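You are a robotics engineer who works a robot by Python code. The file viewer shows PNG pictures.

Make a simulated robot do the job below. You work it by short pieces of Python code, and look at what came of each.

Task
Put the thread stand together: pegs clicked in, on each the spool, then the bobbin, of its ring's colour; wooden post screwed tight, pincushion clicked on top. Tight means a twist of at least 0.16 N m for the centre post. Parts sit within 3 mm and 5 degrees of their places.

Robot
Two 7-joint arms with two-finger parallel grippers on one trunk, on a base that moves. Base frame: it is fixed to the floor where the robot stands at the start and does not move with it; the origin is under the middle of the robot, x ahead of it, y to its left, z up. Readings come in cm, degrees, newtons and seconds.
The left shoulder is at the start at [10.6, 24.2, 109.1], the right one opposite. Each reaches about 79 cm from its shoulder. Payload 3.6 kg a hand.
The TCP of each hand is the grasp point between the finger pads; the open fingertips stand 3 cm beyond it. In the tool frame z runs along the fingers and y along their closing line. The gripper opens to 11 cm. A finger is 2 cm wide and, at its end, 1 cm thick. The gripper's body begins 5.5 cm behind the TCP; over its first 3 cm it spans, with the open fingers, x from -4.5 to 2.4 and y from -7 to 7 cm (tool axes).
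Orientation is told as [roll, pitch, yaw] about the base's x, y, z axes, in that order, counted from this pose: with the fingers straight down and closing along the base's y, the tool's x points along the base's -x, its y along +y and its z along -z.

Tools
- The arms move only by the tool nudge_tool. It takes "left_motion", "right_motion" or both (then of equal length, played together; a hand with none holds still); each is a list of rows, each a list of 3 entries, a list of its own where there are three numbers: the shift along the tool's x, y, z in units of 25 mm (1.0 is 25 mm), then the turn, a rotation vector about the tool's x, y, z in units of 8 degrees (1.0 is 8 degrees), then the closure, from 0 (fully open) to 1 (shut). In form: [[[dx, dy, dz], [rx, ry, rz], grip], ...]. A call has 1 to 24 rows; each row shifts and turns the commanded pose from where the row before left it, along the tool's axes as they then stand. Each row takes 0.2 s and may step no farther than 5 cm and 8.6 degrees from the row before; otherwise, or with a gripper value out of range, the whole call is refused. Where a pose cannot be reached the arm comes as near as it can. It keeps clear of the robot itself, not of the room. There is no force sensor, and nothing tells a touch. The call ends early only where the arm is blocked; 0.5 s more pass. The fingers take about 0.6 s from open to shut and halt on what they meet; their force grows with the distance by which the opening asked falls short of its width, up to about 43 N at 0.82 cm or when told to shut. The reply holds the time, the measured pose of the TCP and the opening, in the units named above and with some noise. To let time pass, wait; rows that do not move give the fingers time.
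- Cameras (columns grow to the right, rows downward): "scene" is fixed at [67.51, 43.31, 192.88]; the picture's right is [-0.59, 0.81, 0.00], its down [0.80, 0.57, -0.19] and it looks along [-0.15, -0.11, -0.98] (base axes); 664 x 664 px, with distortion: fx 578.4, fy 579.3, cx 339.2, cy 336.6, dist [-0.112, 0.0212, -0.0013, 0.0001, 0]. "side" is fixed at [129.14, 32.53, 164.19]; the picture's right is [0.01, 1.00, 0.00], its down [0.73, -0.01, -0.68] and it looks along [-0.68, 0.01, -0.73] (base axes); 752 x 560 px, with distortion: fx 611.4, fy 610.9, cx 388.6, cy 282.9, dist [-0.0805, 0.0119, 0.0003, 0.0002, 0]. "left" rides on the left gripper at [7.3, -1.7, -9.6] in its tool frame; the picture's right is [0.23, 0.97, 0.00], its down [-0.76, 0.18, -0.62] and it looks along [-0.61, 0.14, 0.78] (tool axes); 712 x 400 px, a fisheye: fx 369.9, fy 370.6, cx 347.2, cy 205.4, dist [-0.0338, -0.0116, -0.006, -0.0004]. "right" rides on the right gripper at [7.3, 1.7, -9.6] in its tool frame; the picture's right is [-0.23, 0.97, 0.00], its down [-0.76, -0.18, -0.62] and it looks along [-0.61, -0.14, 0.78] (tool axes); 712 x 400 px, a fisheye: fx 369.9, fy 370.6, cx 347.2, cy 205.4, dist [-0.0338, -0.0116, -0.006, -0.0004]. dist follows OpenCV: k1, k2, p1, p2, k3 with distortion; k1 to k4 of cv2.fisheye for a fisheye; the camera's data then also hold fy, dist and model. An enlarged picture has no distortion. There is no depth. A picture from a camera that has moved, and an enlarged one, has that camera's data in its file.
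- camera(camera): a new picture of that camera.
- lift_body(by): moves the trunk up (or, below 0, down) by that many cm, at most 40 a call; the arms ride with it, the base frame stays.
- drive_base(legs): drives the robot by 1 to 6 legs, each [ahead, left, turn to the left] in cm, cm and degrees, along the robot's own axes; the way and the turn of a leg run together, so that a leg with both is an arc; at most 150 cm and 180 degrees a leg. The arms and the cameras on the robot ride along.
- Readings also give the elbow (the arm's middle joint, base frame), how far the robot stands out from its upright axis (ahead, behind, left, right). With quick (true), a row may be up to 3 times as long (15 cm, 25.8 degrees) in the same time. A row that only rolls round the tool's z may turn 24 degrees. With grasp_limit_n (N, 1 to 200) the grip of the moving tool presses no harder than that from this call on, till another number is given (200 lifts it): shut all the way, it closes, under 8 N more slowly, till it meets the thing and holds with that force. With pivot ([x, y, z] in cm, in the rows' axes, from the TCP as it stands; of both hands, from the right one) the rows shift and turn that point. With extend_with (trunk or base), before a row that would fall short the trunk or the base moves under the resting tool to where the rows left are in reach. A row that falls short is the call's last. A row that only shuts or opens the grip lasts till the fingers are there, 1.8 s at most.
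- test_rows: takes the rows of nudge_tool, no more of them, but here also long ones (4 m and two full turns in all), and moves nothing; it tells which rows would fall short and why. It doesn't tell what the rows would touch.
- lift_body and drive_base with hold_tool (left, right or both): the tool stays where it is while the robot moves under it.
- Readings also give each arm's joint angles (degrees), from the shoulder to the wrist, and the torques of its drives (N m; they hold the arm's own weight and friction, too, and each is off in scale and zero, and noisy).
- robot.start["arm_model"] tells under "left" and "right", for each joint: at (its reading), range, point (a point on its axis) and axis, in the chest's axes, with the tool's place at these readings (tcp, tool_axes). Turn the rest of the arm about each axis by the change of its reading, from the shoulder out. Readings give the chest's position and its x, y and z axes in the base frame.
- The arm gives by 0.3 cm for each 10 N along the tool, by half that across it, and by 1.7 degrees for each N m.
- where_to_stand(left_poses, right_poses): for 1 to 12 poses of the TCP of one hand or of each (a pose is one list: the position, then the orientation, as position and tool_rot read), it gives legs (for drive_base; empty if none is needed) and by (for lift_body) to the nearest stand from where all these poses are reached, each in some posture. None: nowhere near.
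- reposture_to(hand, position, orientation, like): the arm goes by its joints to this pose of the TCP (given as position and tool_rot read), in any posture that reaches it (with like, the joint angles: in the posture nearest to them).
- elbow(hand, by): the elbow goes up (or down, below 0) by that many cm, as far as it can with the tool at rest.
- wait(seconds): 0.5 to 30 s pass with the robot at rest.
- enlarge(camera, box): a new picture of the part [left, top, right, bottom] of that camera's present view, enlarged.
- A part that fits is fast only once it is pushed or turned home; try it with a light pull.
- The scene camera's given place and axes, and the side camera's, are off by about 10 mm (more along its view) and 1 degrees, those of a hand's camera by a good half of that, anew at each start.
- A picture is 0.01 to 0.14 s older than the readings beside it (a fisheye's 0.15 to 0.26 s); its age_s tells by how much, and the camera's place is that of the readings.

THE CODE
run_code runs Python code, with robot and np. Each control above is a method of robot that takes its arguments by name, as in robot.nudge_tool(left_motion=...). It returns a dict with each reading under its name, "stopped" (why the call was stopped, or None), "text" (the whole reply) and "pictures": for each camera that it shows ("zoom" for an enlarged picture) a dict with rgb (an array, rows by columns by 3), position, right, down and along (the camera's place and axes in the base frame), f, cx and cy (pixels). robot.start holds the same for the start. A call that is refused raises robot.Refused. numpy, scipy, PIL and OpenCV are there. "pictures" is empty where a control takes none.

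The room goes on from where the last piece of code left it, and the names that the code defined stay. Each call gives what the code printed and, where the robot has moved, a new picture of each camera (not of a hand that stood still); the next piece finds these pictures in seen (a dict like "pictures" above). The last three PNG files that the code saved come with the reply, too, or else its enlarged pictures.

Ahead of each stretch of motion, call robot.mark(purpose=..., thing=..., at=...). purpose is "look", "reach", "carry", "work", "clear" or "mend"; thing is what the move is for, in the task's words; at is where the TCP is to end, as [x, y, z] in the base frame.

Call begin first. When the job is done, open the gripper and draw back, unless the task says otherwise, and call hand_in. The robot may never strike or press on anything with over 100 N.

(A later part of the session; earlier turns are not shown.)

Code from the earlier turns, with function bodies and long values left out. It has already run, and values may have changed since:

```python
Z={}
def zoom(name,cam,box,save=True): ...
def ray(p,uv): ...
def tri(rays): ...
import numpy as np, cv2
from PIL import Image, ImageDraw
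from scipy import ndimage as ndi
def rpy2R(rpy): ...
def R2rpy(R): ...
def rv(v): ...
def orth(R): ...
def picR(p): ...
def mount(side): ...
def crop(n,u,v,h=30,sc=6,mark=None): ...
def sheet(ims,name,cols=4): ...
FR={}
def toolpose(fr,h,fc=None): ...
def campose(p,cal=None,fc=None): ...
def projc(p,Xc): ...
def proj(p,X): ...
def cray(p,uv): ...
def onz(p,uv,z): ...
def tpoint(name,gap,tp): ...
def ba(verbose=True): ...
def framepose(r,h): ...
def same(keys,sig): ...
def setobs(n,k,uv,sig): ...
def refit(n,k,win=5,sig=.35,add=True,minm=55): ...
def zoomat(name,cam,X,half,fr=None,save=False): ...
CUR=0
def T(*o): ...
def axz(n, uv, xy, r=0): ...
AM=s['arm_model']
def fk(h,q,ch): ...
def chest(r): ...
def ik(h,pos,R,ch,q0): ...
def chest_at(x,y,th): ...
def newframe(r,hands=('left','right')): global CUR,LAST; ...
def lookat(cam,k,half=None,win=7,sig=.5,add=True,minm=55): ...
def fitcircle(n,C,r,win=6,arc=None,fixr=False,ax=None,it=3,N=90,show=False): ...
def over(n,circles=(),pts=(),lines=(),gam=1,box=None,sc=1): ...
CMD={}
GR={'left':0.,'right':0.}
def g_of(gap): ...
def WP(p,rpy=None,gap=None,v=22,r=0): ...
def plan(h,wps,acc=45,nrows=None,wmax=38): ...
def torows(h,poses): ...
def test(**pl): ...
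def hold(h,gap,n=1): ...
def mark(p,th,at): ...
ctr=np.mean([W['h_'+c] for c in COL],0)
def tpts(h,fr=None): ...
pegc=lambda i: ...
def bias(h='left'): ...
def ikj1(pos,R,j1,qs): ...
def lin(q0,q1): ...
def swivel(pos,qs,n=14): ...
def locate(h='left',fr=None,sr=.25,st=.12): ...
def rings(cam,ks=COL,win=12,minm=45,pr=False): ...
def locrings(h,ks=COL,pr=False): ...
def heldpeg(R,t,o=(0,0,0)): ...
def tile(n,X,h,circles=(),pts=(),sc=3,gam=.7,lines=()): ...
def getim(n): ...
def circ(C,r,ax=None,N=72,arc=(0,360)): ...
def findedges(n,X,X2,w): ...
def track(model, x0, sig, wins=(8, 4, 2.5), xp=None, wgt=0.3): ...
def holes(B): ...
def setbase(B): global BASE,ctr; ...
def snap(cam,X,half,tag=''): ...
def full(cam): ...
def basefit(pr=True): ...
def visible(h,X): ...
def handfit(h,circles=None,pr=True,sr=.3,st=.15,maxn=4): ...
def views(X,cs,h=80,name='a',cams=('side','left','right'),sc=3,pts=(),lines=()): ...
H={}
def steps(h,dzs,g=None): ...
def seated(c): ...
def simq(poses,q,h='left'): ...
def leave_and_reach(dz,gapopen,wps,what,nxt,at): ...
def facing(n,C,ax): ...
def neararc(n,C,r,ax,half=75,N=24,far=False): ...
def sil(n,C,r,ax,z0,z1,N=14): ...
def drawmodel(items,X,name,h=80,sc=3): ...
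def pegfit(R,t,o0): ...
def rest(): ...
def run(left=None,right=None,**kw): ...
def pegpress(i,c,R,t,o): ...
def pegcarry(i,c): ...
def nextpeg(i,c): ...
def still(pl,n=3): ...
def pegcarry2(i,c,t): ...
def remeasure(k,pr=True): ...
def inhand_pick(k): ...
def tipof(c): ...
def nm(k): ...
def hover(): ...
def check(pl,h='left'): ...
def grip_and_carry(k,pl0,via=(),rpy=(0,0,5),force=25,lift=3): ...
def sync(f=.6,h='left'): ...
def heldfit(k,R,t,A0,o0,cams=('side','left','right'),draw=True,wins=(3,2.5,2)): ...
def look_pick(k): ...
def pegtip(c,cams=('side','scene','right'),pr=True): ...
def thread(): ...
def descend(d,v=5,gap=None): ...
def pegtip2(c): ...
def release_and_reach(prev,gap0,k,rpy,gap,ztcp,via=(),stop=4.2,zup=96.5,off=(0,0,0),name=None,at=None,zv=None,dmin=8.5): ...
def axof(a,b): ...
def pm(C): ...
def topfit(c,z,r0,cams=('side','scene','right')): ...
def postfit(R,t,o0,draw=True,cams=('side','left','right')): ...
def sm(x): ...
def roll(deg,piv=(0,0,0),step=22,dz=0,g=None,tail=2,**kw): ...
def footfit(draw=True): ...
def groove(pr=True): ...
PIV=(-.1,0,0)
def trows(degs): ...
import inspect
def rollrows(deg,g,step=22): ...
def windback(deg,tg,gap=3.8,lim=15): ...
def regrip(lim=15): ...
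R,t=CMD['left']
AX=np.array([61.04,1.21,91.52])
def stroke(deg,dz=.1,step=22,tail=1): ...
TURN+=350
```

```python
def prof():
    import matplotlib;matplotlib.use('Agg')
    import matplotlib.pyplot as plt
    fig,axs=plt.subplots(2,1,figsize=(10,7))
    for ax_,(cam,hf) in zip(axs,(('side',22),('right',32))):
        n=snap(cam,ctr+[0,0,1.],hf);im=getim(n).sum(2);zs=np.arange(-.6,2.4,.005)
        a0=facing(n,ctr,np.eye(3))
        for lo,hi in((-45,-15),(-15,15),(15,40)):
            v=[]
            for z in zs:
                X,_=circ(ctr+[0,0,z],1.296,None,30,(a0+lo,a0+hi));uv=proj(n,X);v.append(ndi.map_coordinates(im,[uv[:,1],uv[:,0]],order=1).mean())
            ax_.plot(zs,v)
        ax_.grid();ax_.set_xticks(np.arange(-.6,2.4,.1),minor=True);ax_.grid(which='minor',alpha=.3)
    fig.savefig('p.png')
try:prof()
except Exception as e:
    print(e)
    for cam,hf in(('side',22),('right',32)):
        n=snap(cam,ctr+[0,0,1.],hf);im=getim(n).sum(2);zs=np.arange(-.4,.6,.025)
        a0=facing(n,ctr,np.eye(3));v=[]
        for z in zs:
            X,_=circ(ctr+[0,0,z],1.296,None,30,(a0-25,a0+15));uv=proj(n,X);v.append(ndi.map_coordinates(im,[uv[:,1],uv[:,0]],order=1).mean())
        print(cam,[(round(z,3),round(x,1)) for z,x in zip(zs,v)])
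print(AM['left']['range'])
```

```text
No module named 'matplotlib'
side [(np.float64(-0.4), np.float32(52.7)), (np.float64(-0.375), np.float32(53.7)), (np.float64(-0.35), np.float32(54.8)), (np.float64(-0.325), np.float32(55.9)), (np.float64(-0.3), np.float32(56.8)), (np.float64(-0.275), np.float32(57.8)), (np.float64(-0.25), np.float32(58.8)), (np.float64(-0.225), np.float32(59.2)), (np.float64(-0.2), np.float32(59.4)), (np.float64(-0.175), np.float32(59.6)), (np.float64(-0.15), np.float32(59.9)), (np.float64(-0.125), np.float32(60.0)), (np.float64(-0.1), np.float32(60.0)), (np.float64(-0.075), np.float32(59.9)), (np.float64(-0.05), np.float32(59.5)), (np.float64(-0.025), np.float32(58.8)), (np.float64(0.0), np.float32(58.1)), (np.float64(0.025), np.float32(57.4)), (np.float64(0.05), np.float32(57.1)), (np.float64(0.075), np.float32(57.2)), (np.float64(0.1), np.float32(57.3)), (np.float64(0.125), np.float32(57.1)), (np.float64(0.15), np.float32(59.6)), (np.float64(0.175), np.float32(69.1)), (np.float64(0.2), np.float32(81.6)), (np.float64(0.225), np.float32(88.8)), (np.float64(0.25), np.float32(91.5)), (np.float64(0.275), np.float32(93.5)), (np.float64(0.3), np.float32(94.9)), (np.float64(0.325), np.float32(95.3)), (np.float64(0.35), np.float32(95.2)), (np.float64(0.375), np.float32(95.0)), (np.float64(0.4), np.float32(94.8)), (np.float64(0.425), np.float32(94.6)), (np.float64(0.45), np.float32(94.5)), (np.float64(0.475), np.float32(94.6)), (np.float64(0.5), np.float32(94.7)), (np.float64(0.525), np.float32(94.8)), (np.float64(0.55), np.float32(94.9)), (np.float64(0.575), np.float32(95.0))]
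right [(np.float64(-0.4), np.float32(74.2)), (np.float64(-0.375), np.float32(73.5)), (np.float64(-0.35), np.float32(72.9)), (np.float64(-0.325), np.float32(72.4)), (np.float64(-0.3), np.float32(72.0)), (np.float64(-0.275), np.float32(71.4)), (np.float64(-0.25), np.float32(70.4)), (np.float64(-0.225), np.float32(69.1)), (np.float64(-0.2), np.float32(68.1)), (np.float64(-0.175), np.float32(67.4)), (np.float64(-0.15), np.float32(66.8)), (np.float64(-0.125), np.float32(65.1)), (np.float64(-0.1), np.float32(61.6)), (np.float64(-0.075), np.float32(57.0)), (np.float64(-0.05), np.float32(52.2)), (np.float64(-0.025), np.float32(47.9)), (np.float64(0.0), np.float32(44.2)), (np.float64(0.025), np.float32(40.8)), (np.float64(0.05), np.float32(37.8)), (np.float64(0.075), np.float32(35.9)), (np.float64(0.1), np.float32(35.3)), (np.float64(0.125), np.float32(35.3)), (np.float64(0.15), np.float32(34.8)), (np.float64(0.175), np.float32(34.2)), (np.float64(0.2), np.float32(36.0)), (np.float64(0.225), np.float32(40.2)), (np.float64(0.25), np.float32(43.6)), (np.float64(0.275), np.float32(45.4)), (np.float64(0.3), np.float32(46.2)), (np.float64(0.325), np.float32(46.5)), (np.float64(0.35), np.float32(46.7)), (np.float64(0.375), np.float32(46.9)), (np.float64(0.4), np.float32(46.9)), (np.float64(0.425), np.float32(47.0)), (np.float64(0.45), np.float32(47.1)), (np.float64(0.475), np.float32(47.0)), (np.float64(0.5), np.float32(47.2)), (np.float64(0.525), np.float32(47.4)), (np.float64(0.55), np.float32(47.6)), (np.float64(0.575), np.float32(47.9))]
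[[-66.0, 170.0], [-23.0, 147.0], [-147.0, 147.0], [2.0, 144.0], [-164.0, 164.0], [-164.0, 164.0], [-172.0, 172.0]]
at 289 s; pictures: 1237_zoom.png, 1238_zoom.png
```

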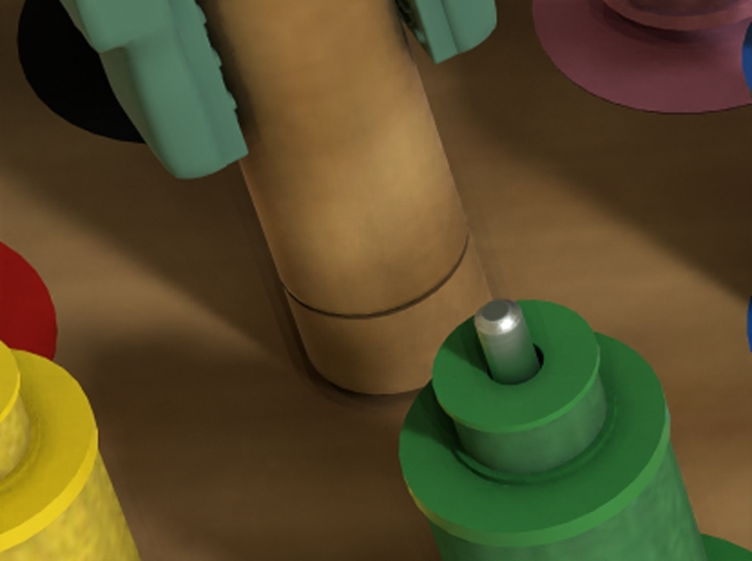

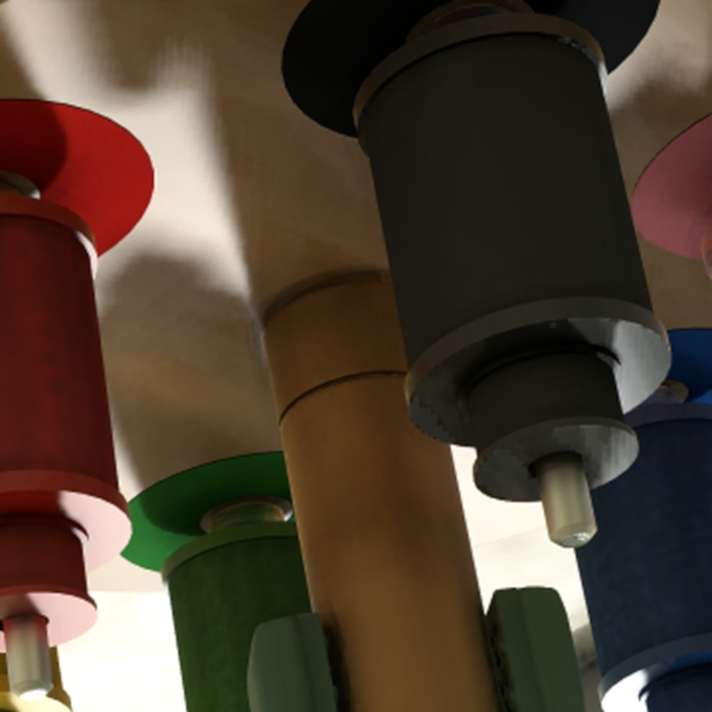

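```python
AX=np.r_[ctr[:2]-[.03,.02],91.50]
windback(-350,AX)
mark('work','wooden post',AX-[0,0,.15])
regrip(15);stroke(350,.15,step=20);TURN+=350
basefit();handfit('right');groove();print(TURN,ctr)
snap('side',ctr+[0,0,1.],22);
```

```text
back: pos [61.23  1.29 91.47] err [ 0.11  0.04 -0.03] rpy [-0.  -0.1 25.2] gap 3.83 q7 141.9 [14.82, 0.66, 5.32, -2.66, 0.25, 0.1, 0.09]
grip: pos [61.22  1.28 91.43] rpy [-0.1 -0.1 25.2] gap 2.51 [14.44, 1.29, 4.75, -2.31, 0.2, 0.07, 0.11]
t 299.5 fwd: pos [61.11  1.21 91.41] err [-0.01 -0.04  0.06] rpy [ 0.1 -0.3 34.8] cmd [-0.  -0.1 35. ] gap 2.53 [84.2, 20.6, -62.8, 105.5, 137.8, -150.2, -159.9] [14.24, -0.78, 6.18, 1.69, -0.05, 0.02, 0.09] [64.52, 27.86, 99.6]
base moved [0.009 0.022] -0.03 {'n': 467, 'of': 494, 'rms': 0.26, 'sd': array([0.006, 0.005, 0.001])}
right fit [ 45.948 -22.     99.504] [ -0.18 -32.04  50.13] corr [-0.05 -0.04  0.06] [-0.04  0.01  0.07] 302 376 0.49 [0.03  0.031 0.04 ]
groove [1.75 1.74] mean 1.745
1040 [61.15843761  1.28936685 82.76032029]
at 299 s; pictures: scene, side, 1256_zoom.png, 1257_zoom.png, 1258_zoom.png
```

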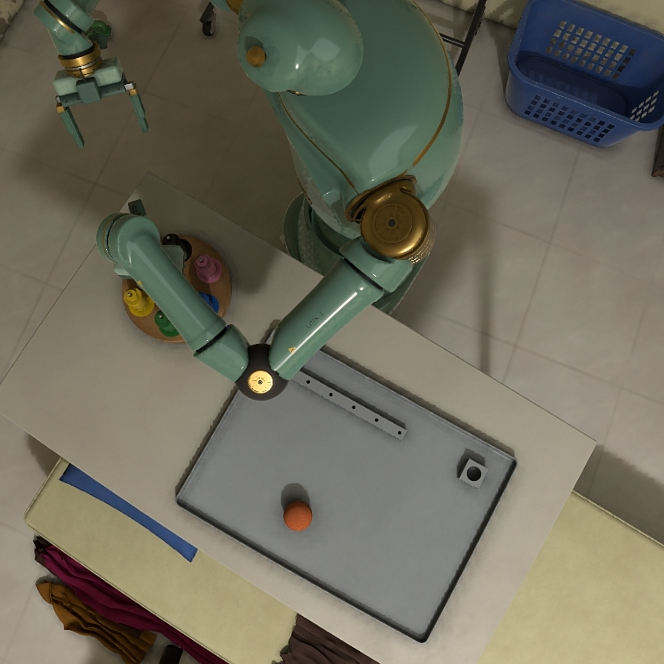

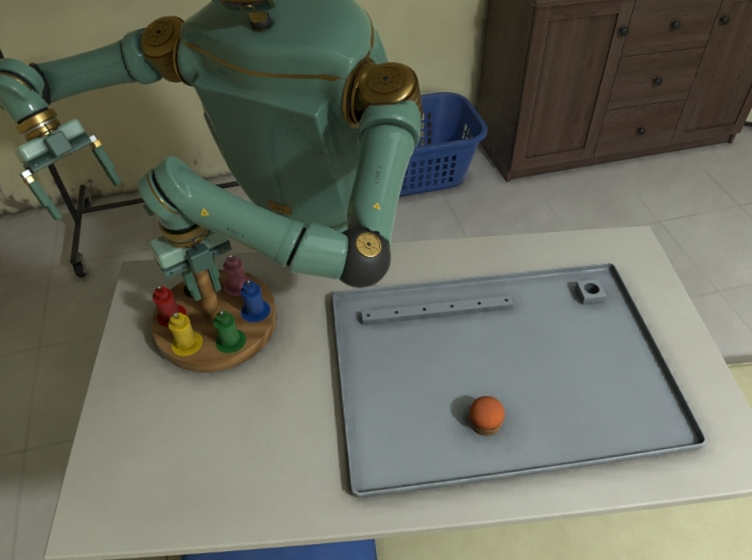

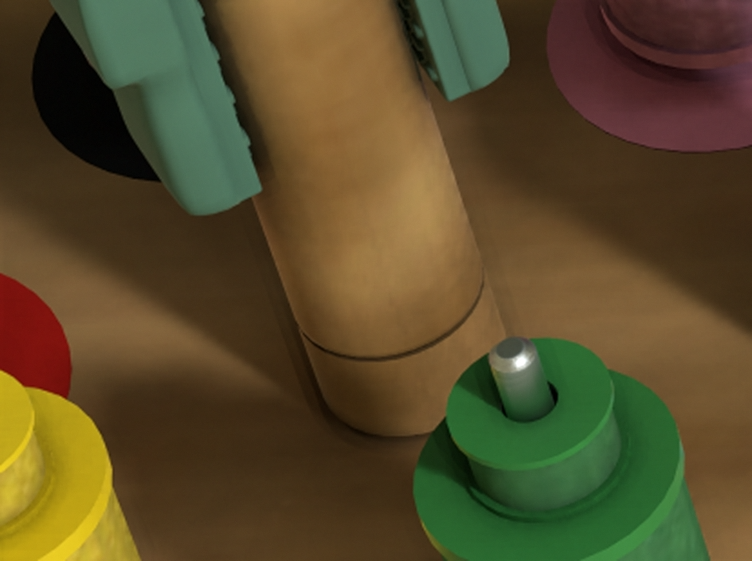

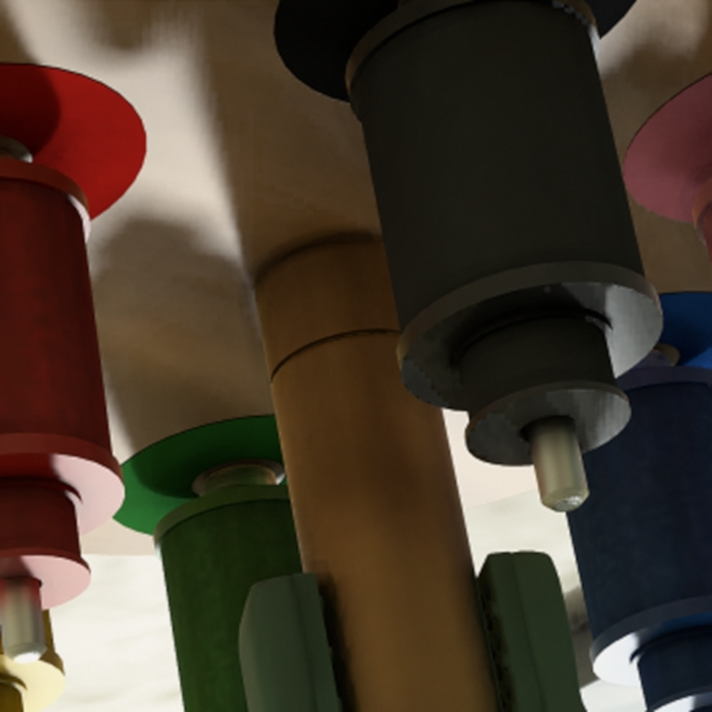

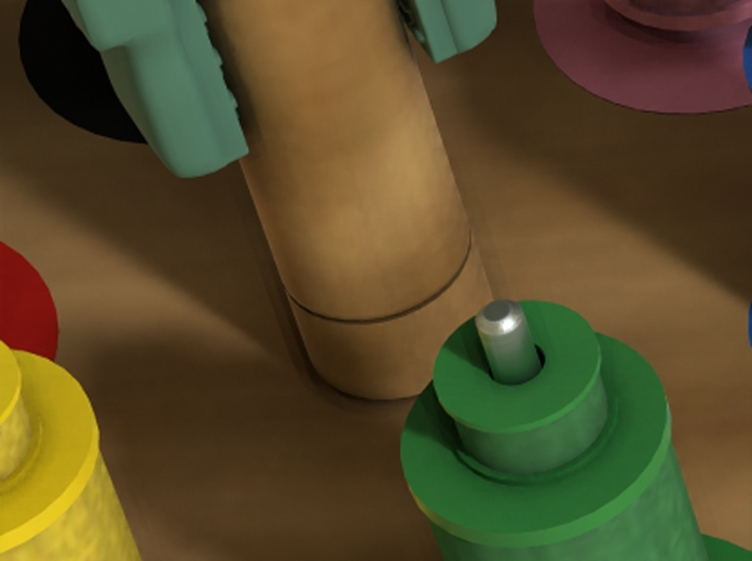

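```python
AX=np.r_[ctr[:2]-[.04,.04],91.48]
windback(-350,AX)
mark('work','wooden post',AX-[0,0,.12])
regrip(8);stroke(255,.12,step=20);TURN+=255
basefit();handfit('right');groove();print(TURN,ctr)
r=robot.camera(camera='side');print(r.keys());print(r['text'])
```

```text
back: pos [61.09  1.13 91.29] err [-0.03 -0.12 -0.19] rpy [ 0.  -0.2 25.3] gap 3.81 q7 141.2 [13.64, 1.19, 5.18, -2.73, 0.14, 0.07, 0.12]
grip: pos [61.15  1.26 91.47] rpy [ 0.1 -0.  25.3] gap 2.57 [15.52, 0.72, 5.62, -3.72, -0.11, 0.18, 0.14]
t 309.2 fwd: pos [61.22  1.18 91.3 ] err [ 0.1  -0.07 -0.06] rpy [ -0.2   0.2 129.7] cmd [-1.0e-01  1.0e-01  1.3e+02] gap 2.57 [98.1, 25.0, -80.0, 105.6, 128.6, -122.3, -82.3] [13.17, -1.89, 5.92, 1.38, 0.6, 0.37, 0.13] [66.11, 29.49, 106.37]
base moved [0. 0.] 0.0 {'n': 464, 'of': 483, 'rms': 0.25, 'sd': array([0.006, 0.005, 0.001])}
right fit [ 45.976 -22.06   99.42 ] [-4.000e-02 -3.218e+01  5.002e+01] corr [ 0.1  -0.08  0.  ] [-0.04 -0.04 -0.  ] 320 411 0.5 [0.036 0.033 0.038]
groove [1.68  1.685] mean 1.682
1295 [61.158602    1.28938935 82.76032029]
dict_keys(['stopped', 'text', 'taken', 'pictures'])
taken
at 309 s; pictures: scene, left, side, 1276_zoom.png, 1277_zoom.png, 1278_zoom.png
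```

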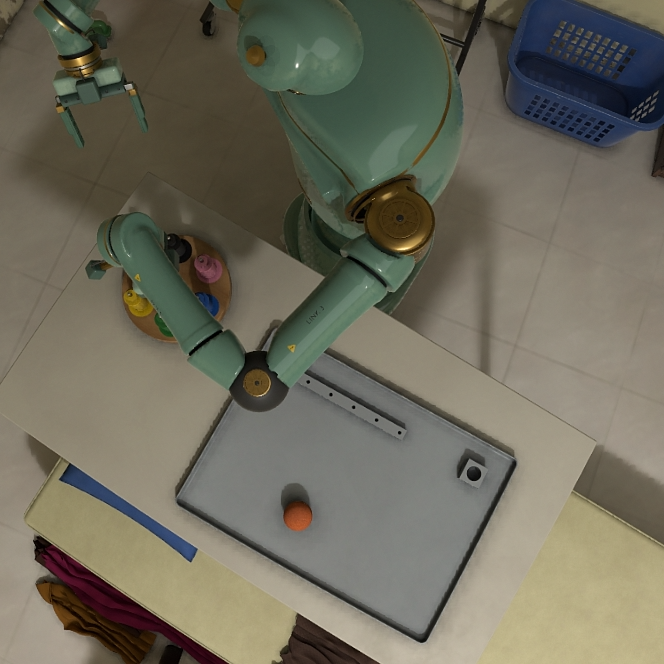

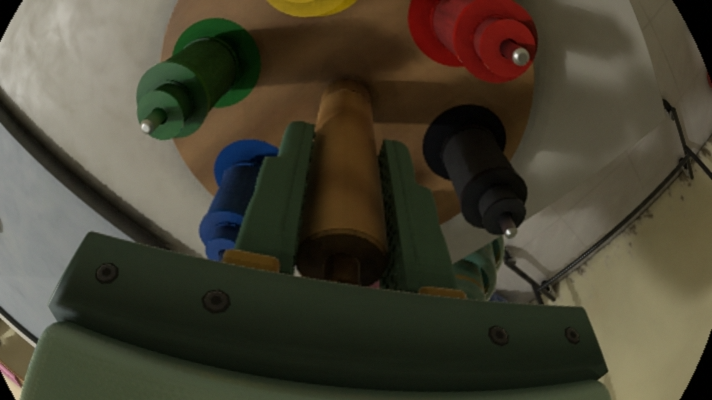

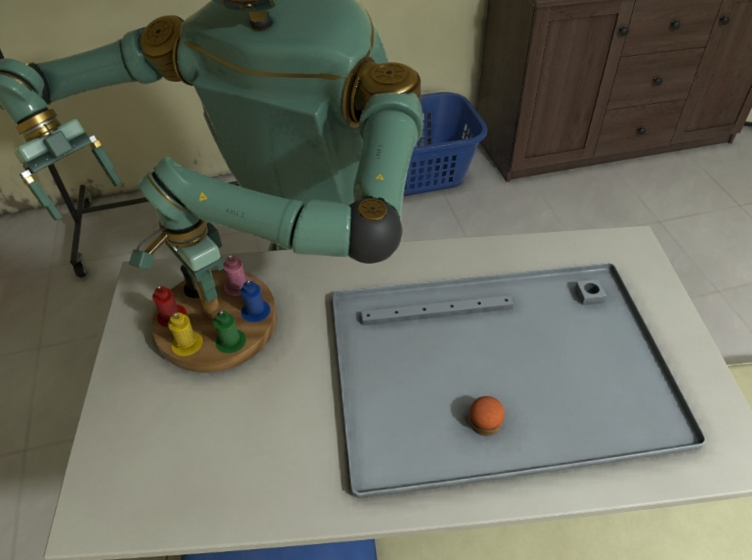

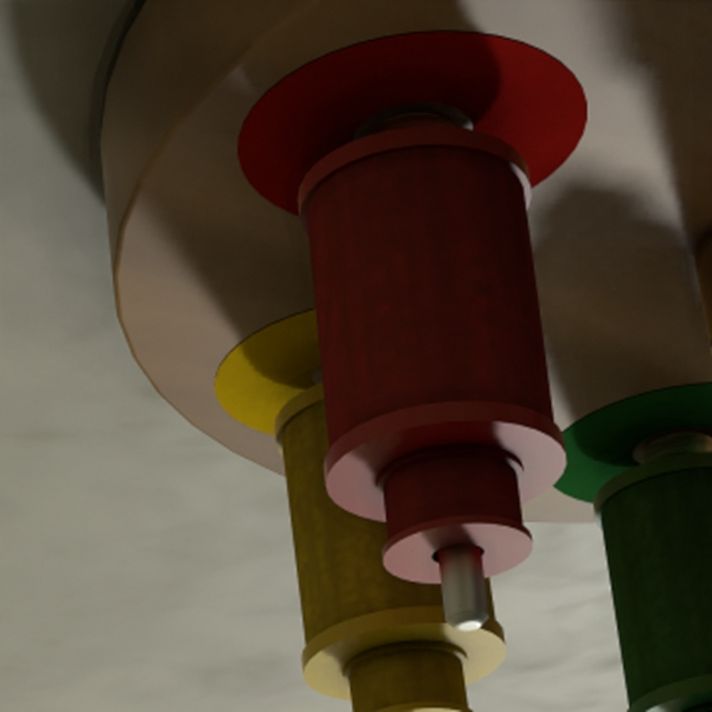

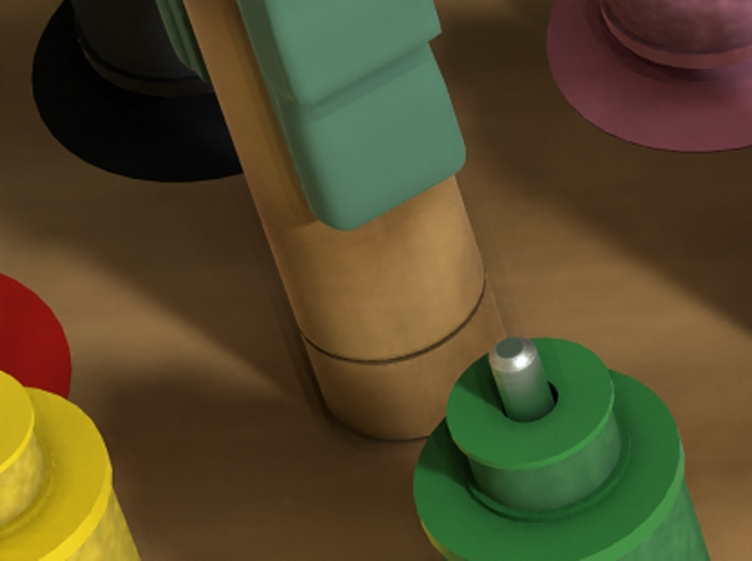

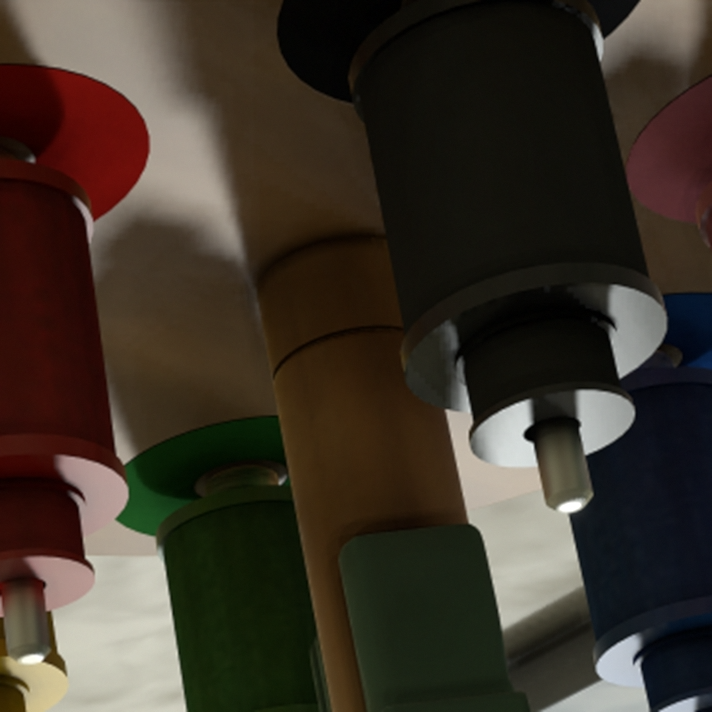

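```python
mark('work','wooden post',CMD['left'][1])
for d in (50,45):
    r=roll(d,step=17,tail=1);TURN+=d
    a0=np.arctan2(*(H['red']-ctr)[1::-1]) if 'red' in H else None
    basefit();handfit('right',pr=False);groove()
    a1=np.arctan2(*(H['red']-ctr)[1::-1]) if 'red' in H else None
    if r['left_joint torques'][6]<0.0 or (a0 is not None and abs(a1-a0)>.02):print('resistance');break
print(TURN,list(H))
```

```text
t 310.1 pos [61.2   1.19 91.33] err [ 0.08 -0.06 -0.03] rpy [-0.1 -0.2 80.1] cmd yaw 80.0 gap 2.57 q [90.9, 23.2, -70.9, 105.6, 132.1, -135.4, -124.3] tq [14.78, -0.64, 6.26, 1.22, 0.2, -0.03, 0.15]
base moved [0.001 0.002] 0.01 {'n': 465, 'of': 491, 'rms': 0.25, 'sd': array([0.006, 0.005, 0.001])}
groove [1.66  1.655] mean 1.657
t 311.2 pos [61.14  1.19 91.26] err [ 0.02 -0.06 -0.1 ] rpy [ 0.  -0.2 35.1] cmd yaw 35.0 gap 2.57 q [84.2, 20.6, -62.9, 105.6, 137.3, -149.6, -160.0] tq [15.01, -1.54, 5.61, 1.29, -0.1, -0.14, 0.11]
base moved [0.001 0.003] -0.02 {'n': 459, 'of': 485, 'rms': 0.26, 'sd': array([0.006, 0.005, 0.001])}
groove [1.65  1.645] mean 1.647
1390 ['black', 'pink', 'blue', 'green', 'yellow', 'red']
at 311 s; pictures: scene, left, side, 1300_zoom.png, 1301_zoom.png, 1302_zoom.png
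```

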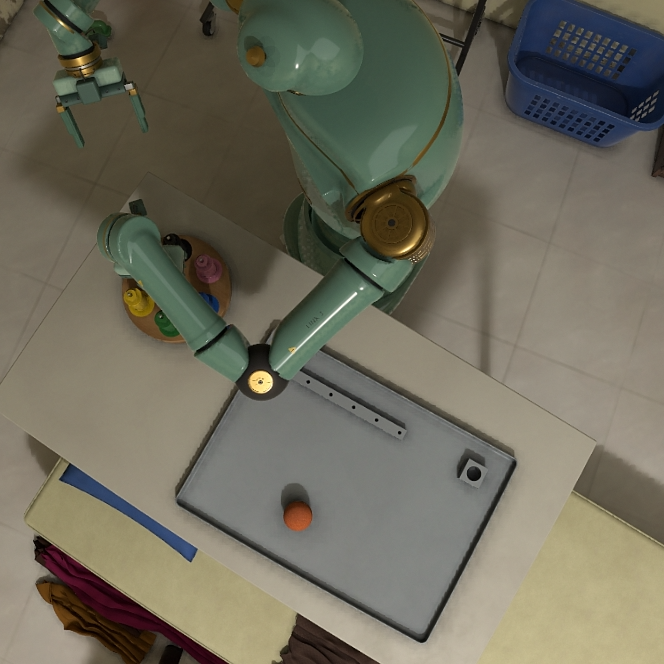

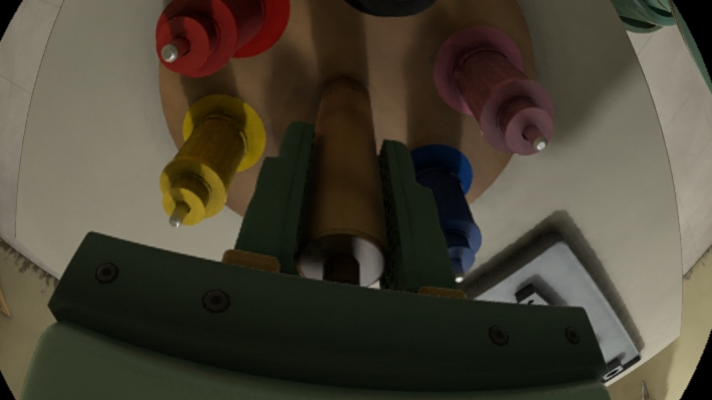

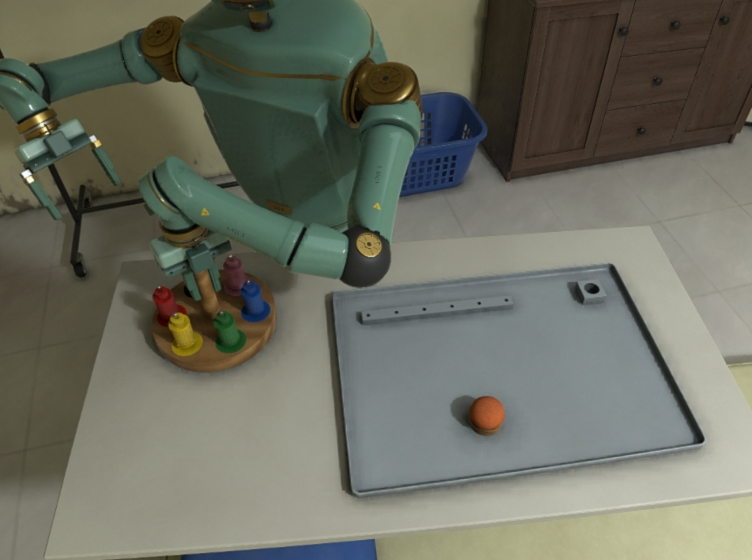

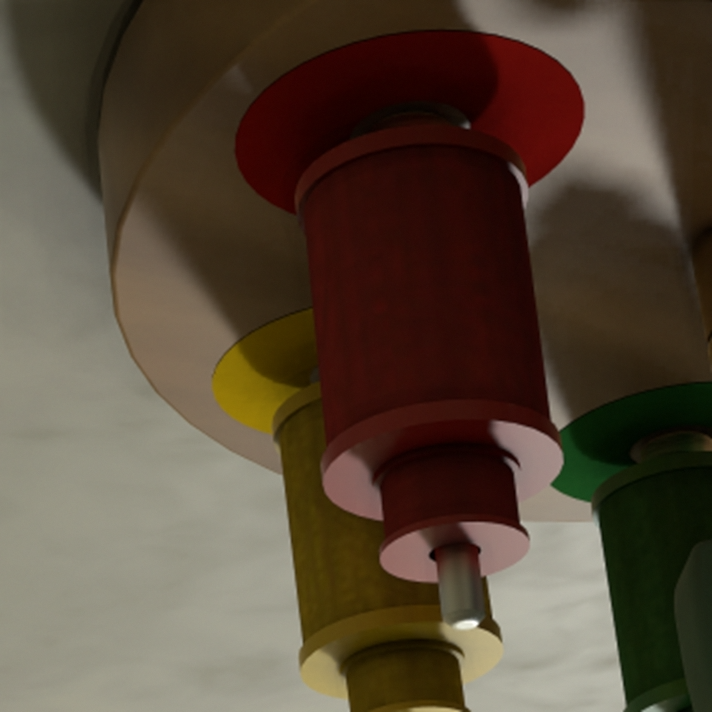

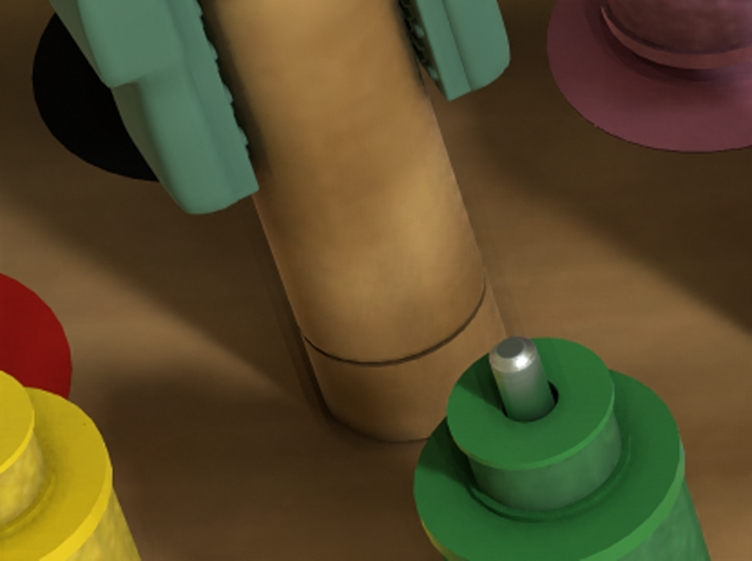

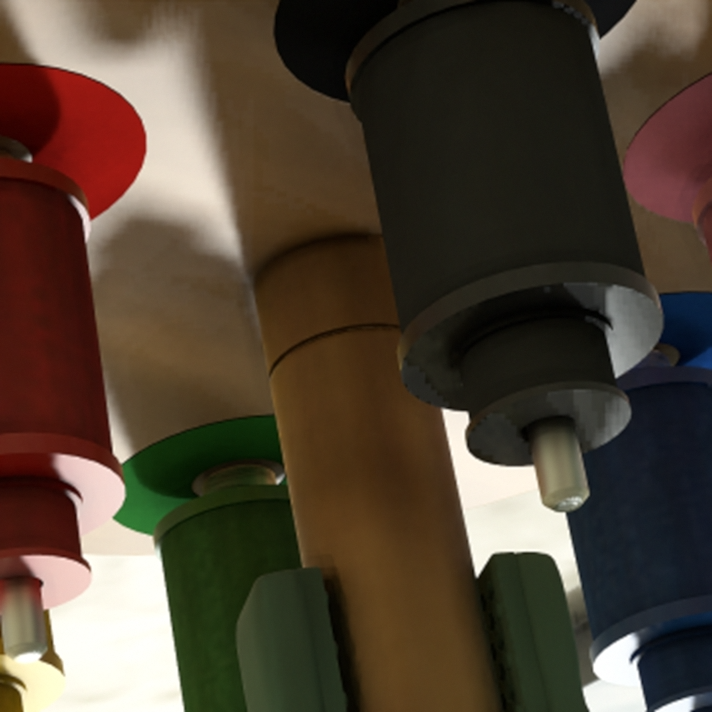

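```python
AX=np.r_[ctr[:2]-[.04,.04],91.45]
windback(-215,AX)
mark('work','wooden post',AX-[0,0,.2])
regrip(12)
def bang():return np.degrees(np.arctan2(*(H['red']-ctr)[1::-1]))
A0=bang();T7=[]
r=stroke(30,.2,step=12);TURN+=30
for i in range(5):
    basefit();handfit('right',pr=False);groove();tq=r['left_joint torques'][6];T7.append((TURN,tq))
    if tq<0.045 or abs(bang()-A0)>.7:print('resistance');break
    r=roll(24,step=12,tail=1);TURN+=24
print(T7,bang()-A0)
```

```text
back: pos [61.17  1.2  91.37] err [ 0.05 -0.05 -0.08] rpy [ 1.000e-01  2.000e-01 -1.098e+02] gap 3.76 q7 24.6 [14.3, -0.09, 6.51, -0.78, 0.18, 0.1, 0.1]
grip: pos [61.16  1.21 91.45] rpy [ 1.000e-01  0.000e+00 -1.098e+02] gap 2.51 [14.91, -0.46, 6.22, -0.81, 0.43, -0.04, 0.13]
t 316.7 fwd: pos [61.09  1.22 91.44] err [-0.03 -0.03  0.19] rpy [ 1.000e-01  0.000e+00 -1.398e+02] cmd [ 1.0e-01  1.0e-01 -1.4e+02] gap 2.55 [112.1, 25.5, -96.3, 105.6, 128.2, -103.0, -2.3] [13.38, 0.38, 5.8, -0.43, 0.1, -0.15, 0.03] [65.97, 29.71, 112.46]
base moved [0.001 0.001] 0.01 {'n': 438, 'of': 470, 'rms': 0.25, 'sd': array([0.006, 0.006, 0.001])}
groove [1.645 1.655] mean 1.65
resistance
[(1420, 0.03)] 0.005301424846877012
at 317 s; pictures: scene, left, side, 1320_zoom.png, 1321_zoom.png, 1322_zoom.png
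```

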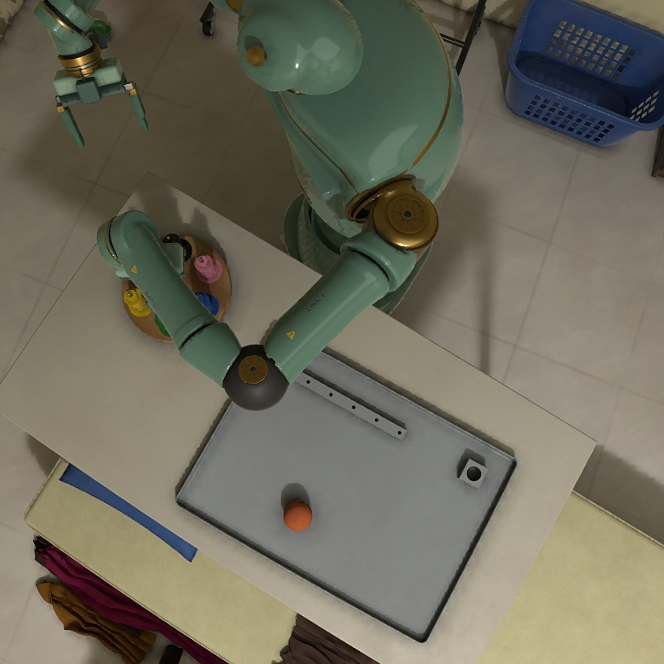

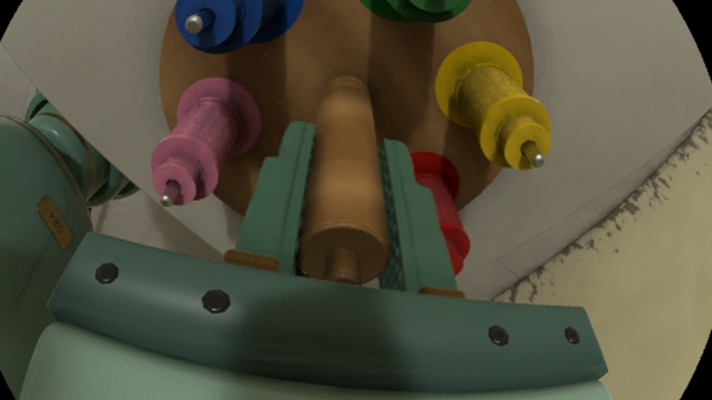

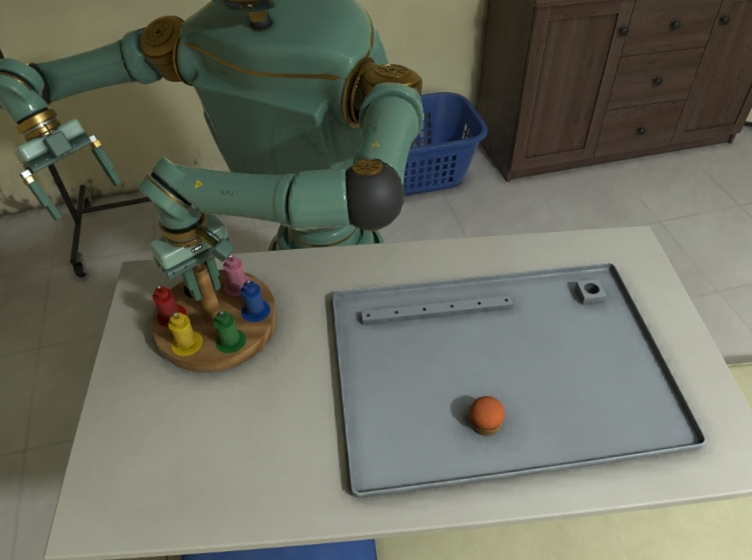

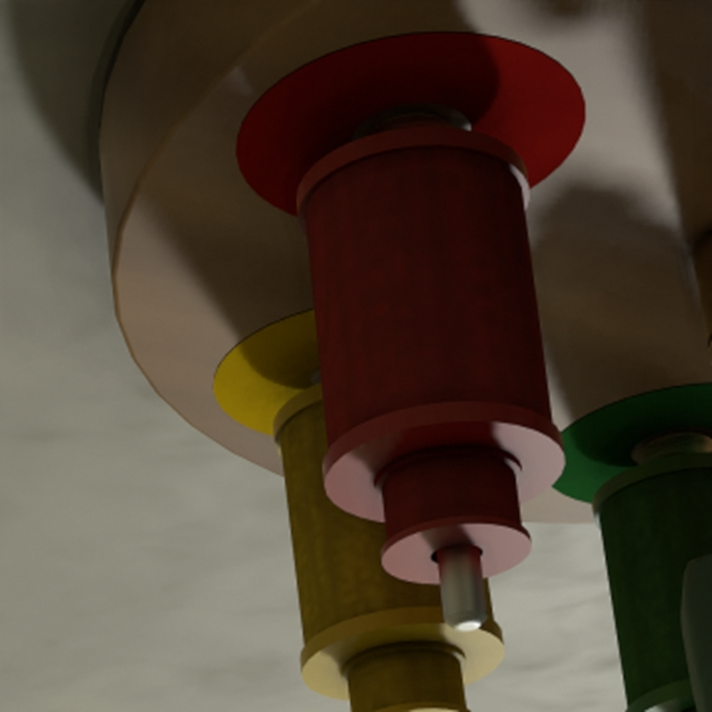

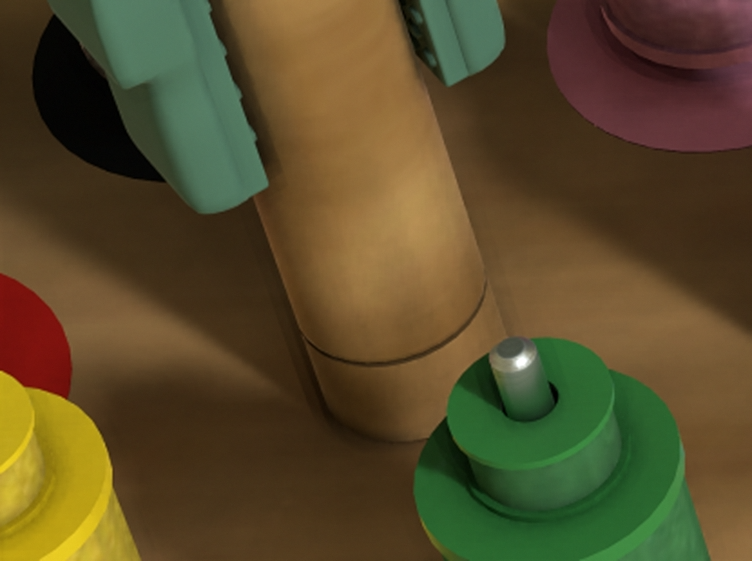

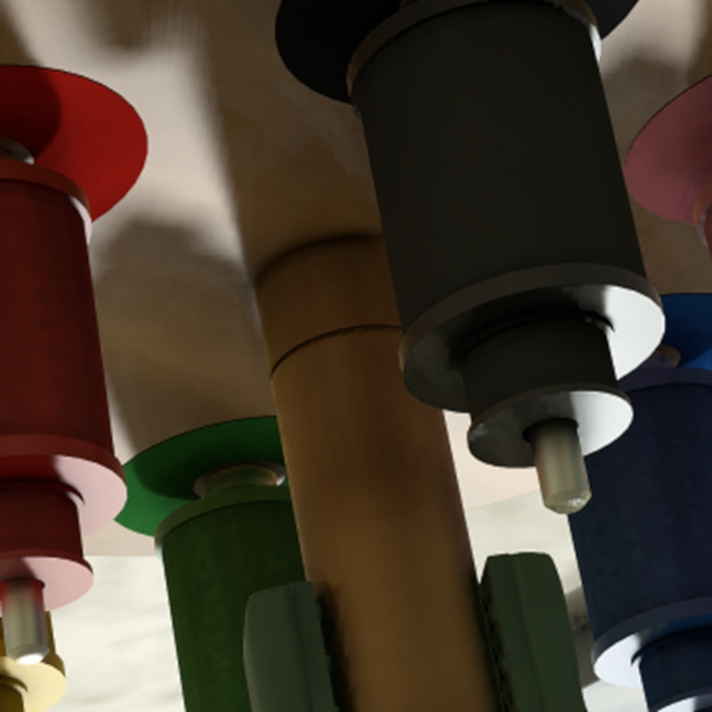

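```python
snap('left',toolpose(CUR,'left')[1]+[0,0,.5],90);ZL0=list(Z)[-1]
def tstep(d):
    global TURN
    r=roll(d,step=6,tail=1);TURN+=d
    basefit(pr=False);tq=r['left_joint torques'][6];T7.append((TURN,tq));print('   twist',round(.11-tq,2),'base',round(bang()-A0,2));return .11-tq
for i in range(4):
    tw=tstep(12)
    if tw>.17 or abs(bang()-A0)>.7:break
handfit('right',pr=False);groove();print(T7)
```

```text
t 317.5 pos [61.12  1.22 91.39] err [-0.   -0.04  0.14] rpy [  -0.     0.  -151.7] cmd yaw -152.0 gap 2.53 q [110.3, 25.7, -94.2, 105.4, 128.2, -105.3, -13.1] tq [13.69, -0.94, 5.94, -1.16, -0.2, -0.1, -0.06]
   twist 0.17 base 0.01
t 318.2 pos [61.09  1.23 91.43] err [-0.03 -0.02  0.18] rpy [  -0.    -0.  -163.8] cmd yaw -164.0 gap 2.57 q [108.4, 25.7, -92.1, 105.4, 128.1, -107.7, -23.9] tq [14.03, -0.24, 6.5, -0.73, -0.35, 0.0, 0.02]
   twist 0.09 base 0.0
t 318.9 pos [61.11  1.27 91.33] err [-0.01  0.02  0.08] rpy [  -0.    -0.2 -175.6] cmd yaw -176.0 gap 2.57 q [106.6, 25.8, -90.0, 105.4, 128.1, -110.1, -34.5] tq [13.99, -0.62, 6.18, -0.29, -0.2, -0.03, -0.08]
   twist 0.19 base -0.0
groove [1.64  1.645] mean 1.642
[(1420, 0.03), (1432, -0.06), (1444, 0.02), (1456, -0.08)]
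at 319 s; pictures: scene, left, side, 1343_zoom.png, 1344_zoom.png, 1345_zoom.png
```

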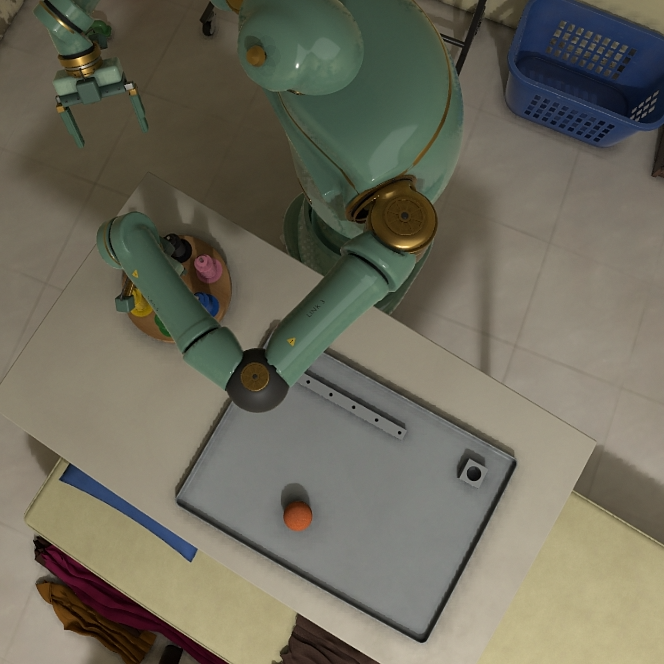

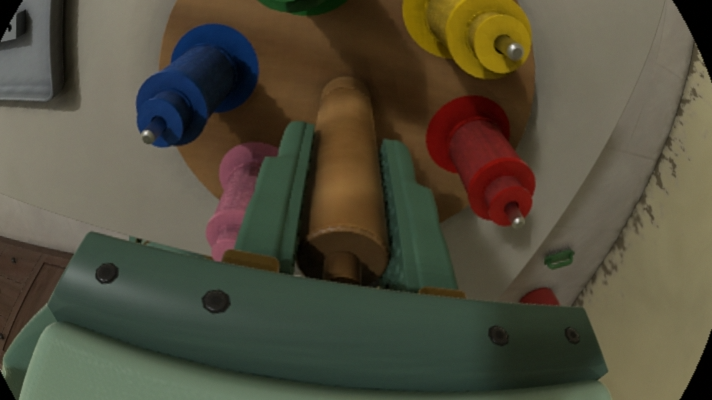

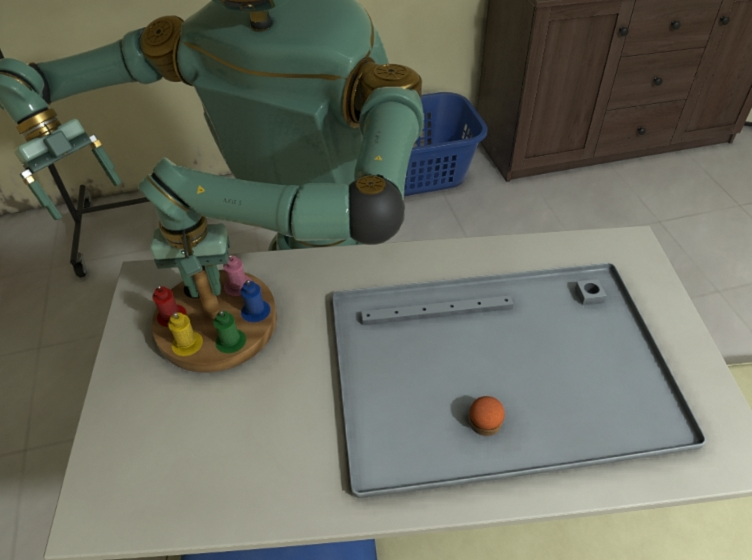

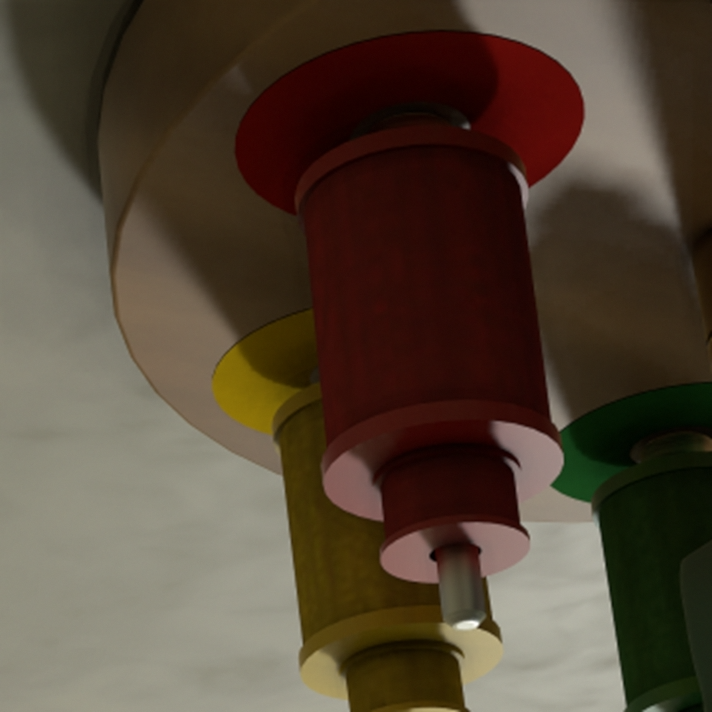

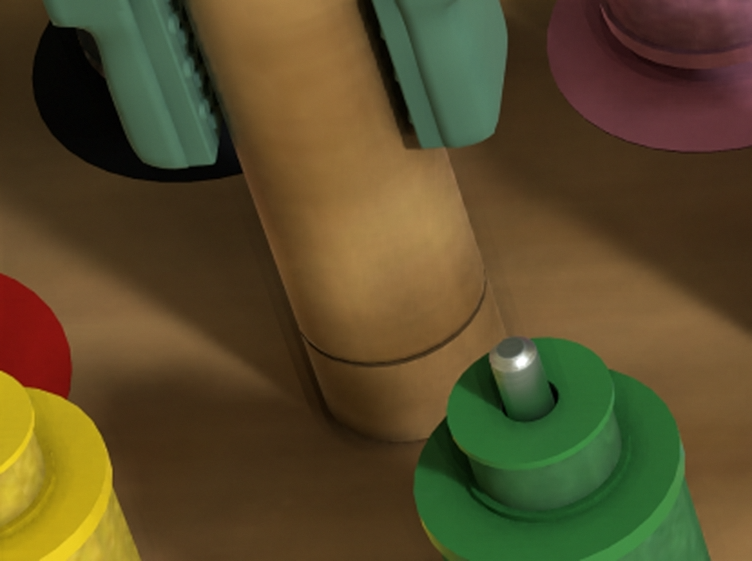

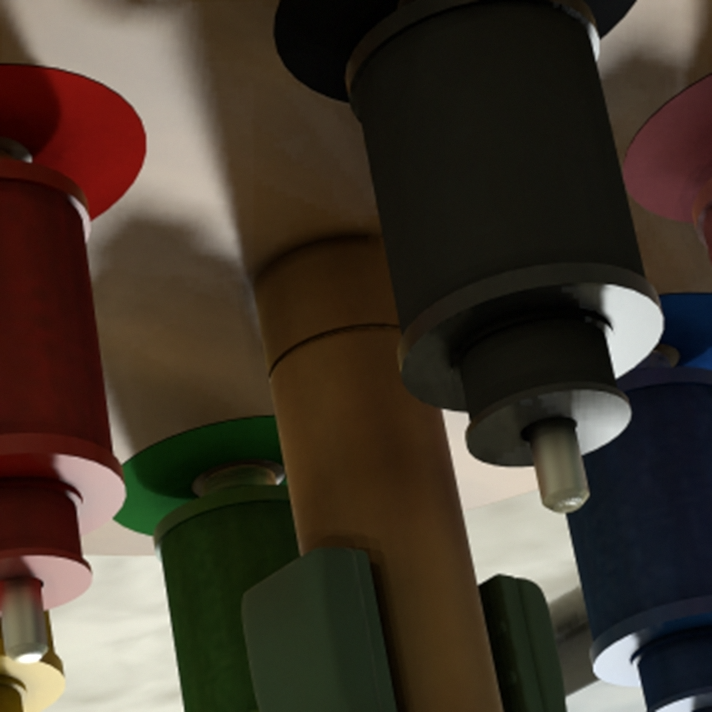

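```python
ks=[k for k in Z if Z[k]['cam']=='side'][-60:]
print([(k,Z[k]['fr'],round(Z[k]['f'])) for k in ks][-30:])
print(CUR)
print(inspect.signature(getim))
```

```text
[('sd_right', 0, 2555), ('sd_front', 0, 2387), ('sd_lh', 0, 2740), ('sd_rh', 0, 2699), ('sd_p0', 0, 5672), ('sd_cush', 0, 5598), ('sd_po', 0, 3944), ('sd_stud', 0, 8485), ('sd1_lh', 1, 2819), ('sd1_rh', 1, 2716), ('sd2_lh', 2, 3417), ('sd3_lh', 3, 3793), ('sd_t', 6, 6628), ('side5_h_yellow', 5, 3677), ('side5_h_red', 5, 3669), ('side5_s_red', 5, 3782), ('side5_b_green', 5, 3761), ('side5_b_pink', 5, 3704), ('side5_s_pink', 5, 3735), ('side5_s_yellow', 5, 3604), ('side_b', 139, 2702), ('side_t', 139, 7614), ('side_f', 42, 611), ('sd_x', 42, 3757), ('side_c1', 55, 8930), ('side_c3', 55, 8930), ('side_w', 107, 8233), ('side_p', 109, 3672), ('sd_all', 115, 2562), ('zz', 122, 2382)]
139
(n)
at 319 s; pictures: none, as the robot has not moved
```

```python
import os,glob
print(os.getcwd());fs=sorted(glob.glob('*zoom*.png'),key=os.path.getmtime);print(fs[-40:]);print(len(os.listdir('.')),os.listdir('.')[:30])
print([k for k in Z if Z[k]['fr']>=130],[Z[k]['fr'] for k in Z if Z[k]['fr']>=130])
```

```text
/workdir/runs/start0
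[]
52 ['sd_front.png', 'sd_cush.png', 'now.json', '.link', 'left0.png', 'sc_b.png', 'sc_pegs.png', 'sd_p0.png', 'side_now.png', 'zz.png', 'sc_rh.png', 'l0_base.png', 'sd_all.png', '.new', 'l0_pegs.png', 'sd_po.png', 'r0_fa.png', 'sd_mid.png', 'a.png', 'sd1_lh.png', '.mark', 'c.png', 'sc_cush.png', 'right_now.png', 'sc_post.png', 'sc_rob.png', '.shown', 'sd_pegs.png', 'right0.png', 'sd_base.png']
['side_b', 'scene_b', 'right_z0', 'right_z1', 'right_z2', 'right_z3', 'side_t', 'left_t', 'right_t', 'left130', 'right130', 'left131', 'right131', 'left132', 'right132', 'left133', 'right133', 'left134', 'right134', 'left135', 'right135', 'left136', 'right136', 'left137', 'right137', 'left138', 'right138', 'left139', 'right139'] [139, 139, 139, 139, 139, 139, 139, 136, 139, 130, 130, 131, 131, 132, 132, 133, 133, 134, 134, 135, 135, 136, 136, 137, 137, 138, 138, 139, 139]
at 319 s; pictures: none, as the robot has not moved
```

```python
def unwrap(n,z0,z1,a_half=70,a0=None):
    im=getim(n).astype(float).sum(2);a0=facing(n,ctr,np.eye(3)) if a0 is None else a0
    zs=np.arange(z1,z0,-.02);an=np.radians(a0+np.arange(-a_half,a_half,.5))
    X=np.stack([ctr[0]+1.296*np.cos(an)[None]+0*zs[:,None],ctr[1]+1.296*np.sin(an)[None]+0*zs[:,None],ctr[2]+zs[:,None]+0*an[None]],-1).reshape(-1,3)
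    uv=proj(n,X);return ndi.map_coordinates(im,[uv[:,1],uv[:,0]],order=1).reshape(len(zs),len(an))
def hp(u):
    l=np.log(u+5);return ndi.gaussian_filter(l,2)-ndi.gaussian_filter(l,14)
def show(us,name):
    a=np.hstack([np.pad(np.clip(128+hp(u)*2500,0,255),4) for u in us]).astype(np.uint8);Image.fromarray(a).resize((a.shape[1]*3//2,a.shape[0]*3//2)).save(name)
Z['L1420']=Z['left_t']
n=snap('left',toolpose(CUR,'left')[1]+[0,0,.5],90,'n')
print(n)
Z['L1456']=Z[n]
show([unwrap('L1420',3,10.5,50,facing('L1420',ctr,np.eye(3))),unwrap('L1456',3,10.5,50,facing('L1420',ctr,np.eye(3))),unwrap('L1456',3,10.5,50)],'a.png')
print(facing('L1420',ctr,np.eye(3)),facing('L1456',ctr,np.eye(3)))
Image.fromarray(np.hstack([Z['L1420']['rgb'],Z['L1456']['rgb']])).save('c.png')
def sideref(N=4):
    us=[]
    for i in range(N):
        n=snap('side',ctr+[0,0,3.5],28,'g');us.append(unwrap(n,1.9,5.3))
    return np.mean(us,0)
U={TURN:sideref()};show([U[TURN]],'b.png')
```

```text
left_n
52.16131732940118 15.968920260110844
at 319 s; pictures: a.png, c.png, b.png
```

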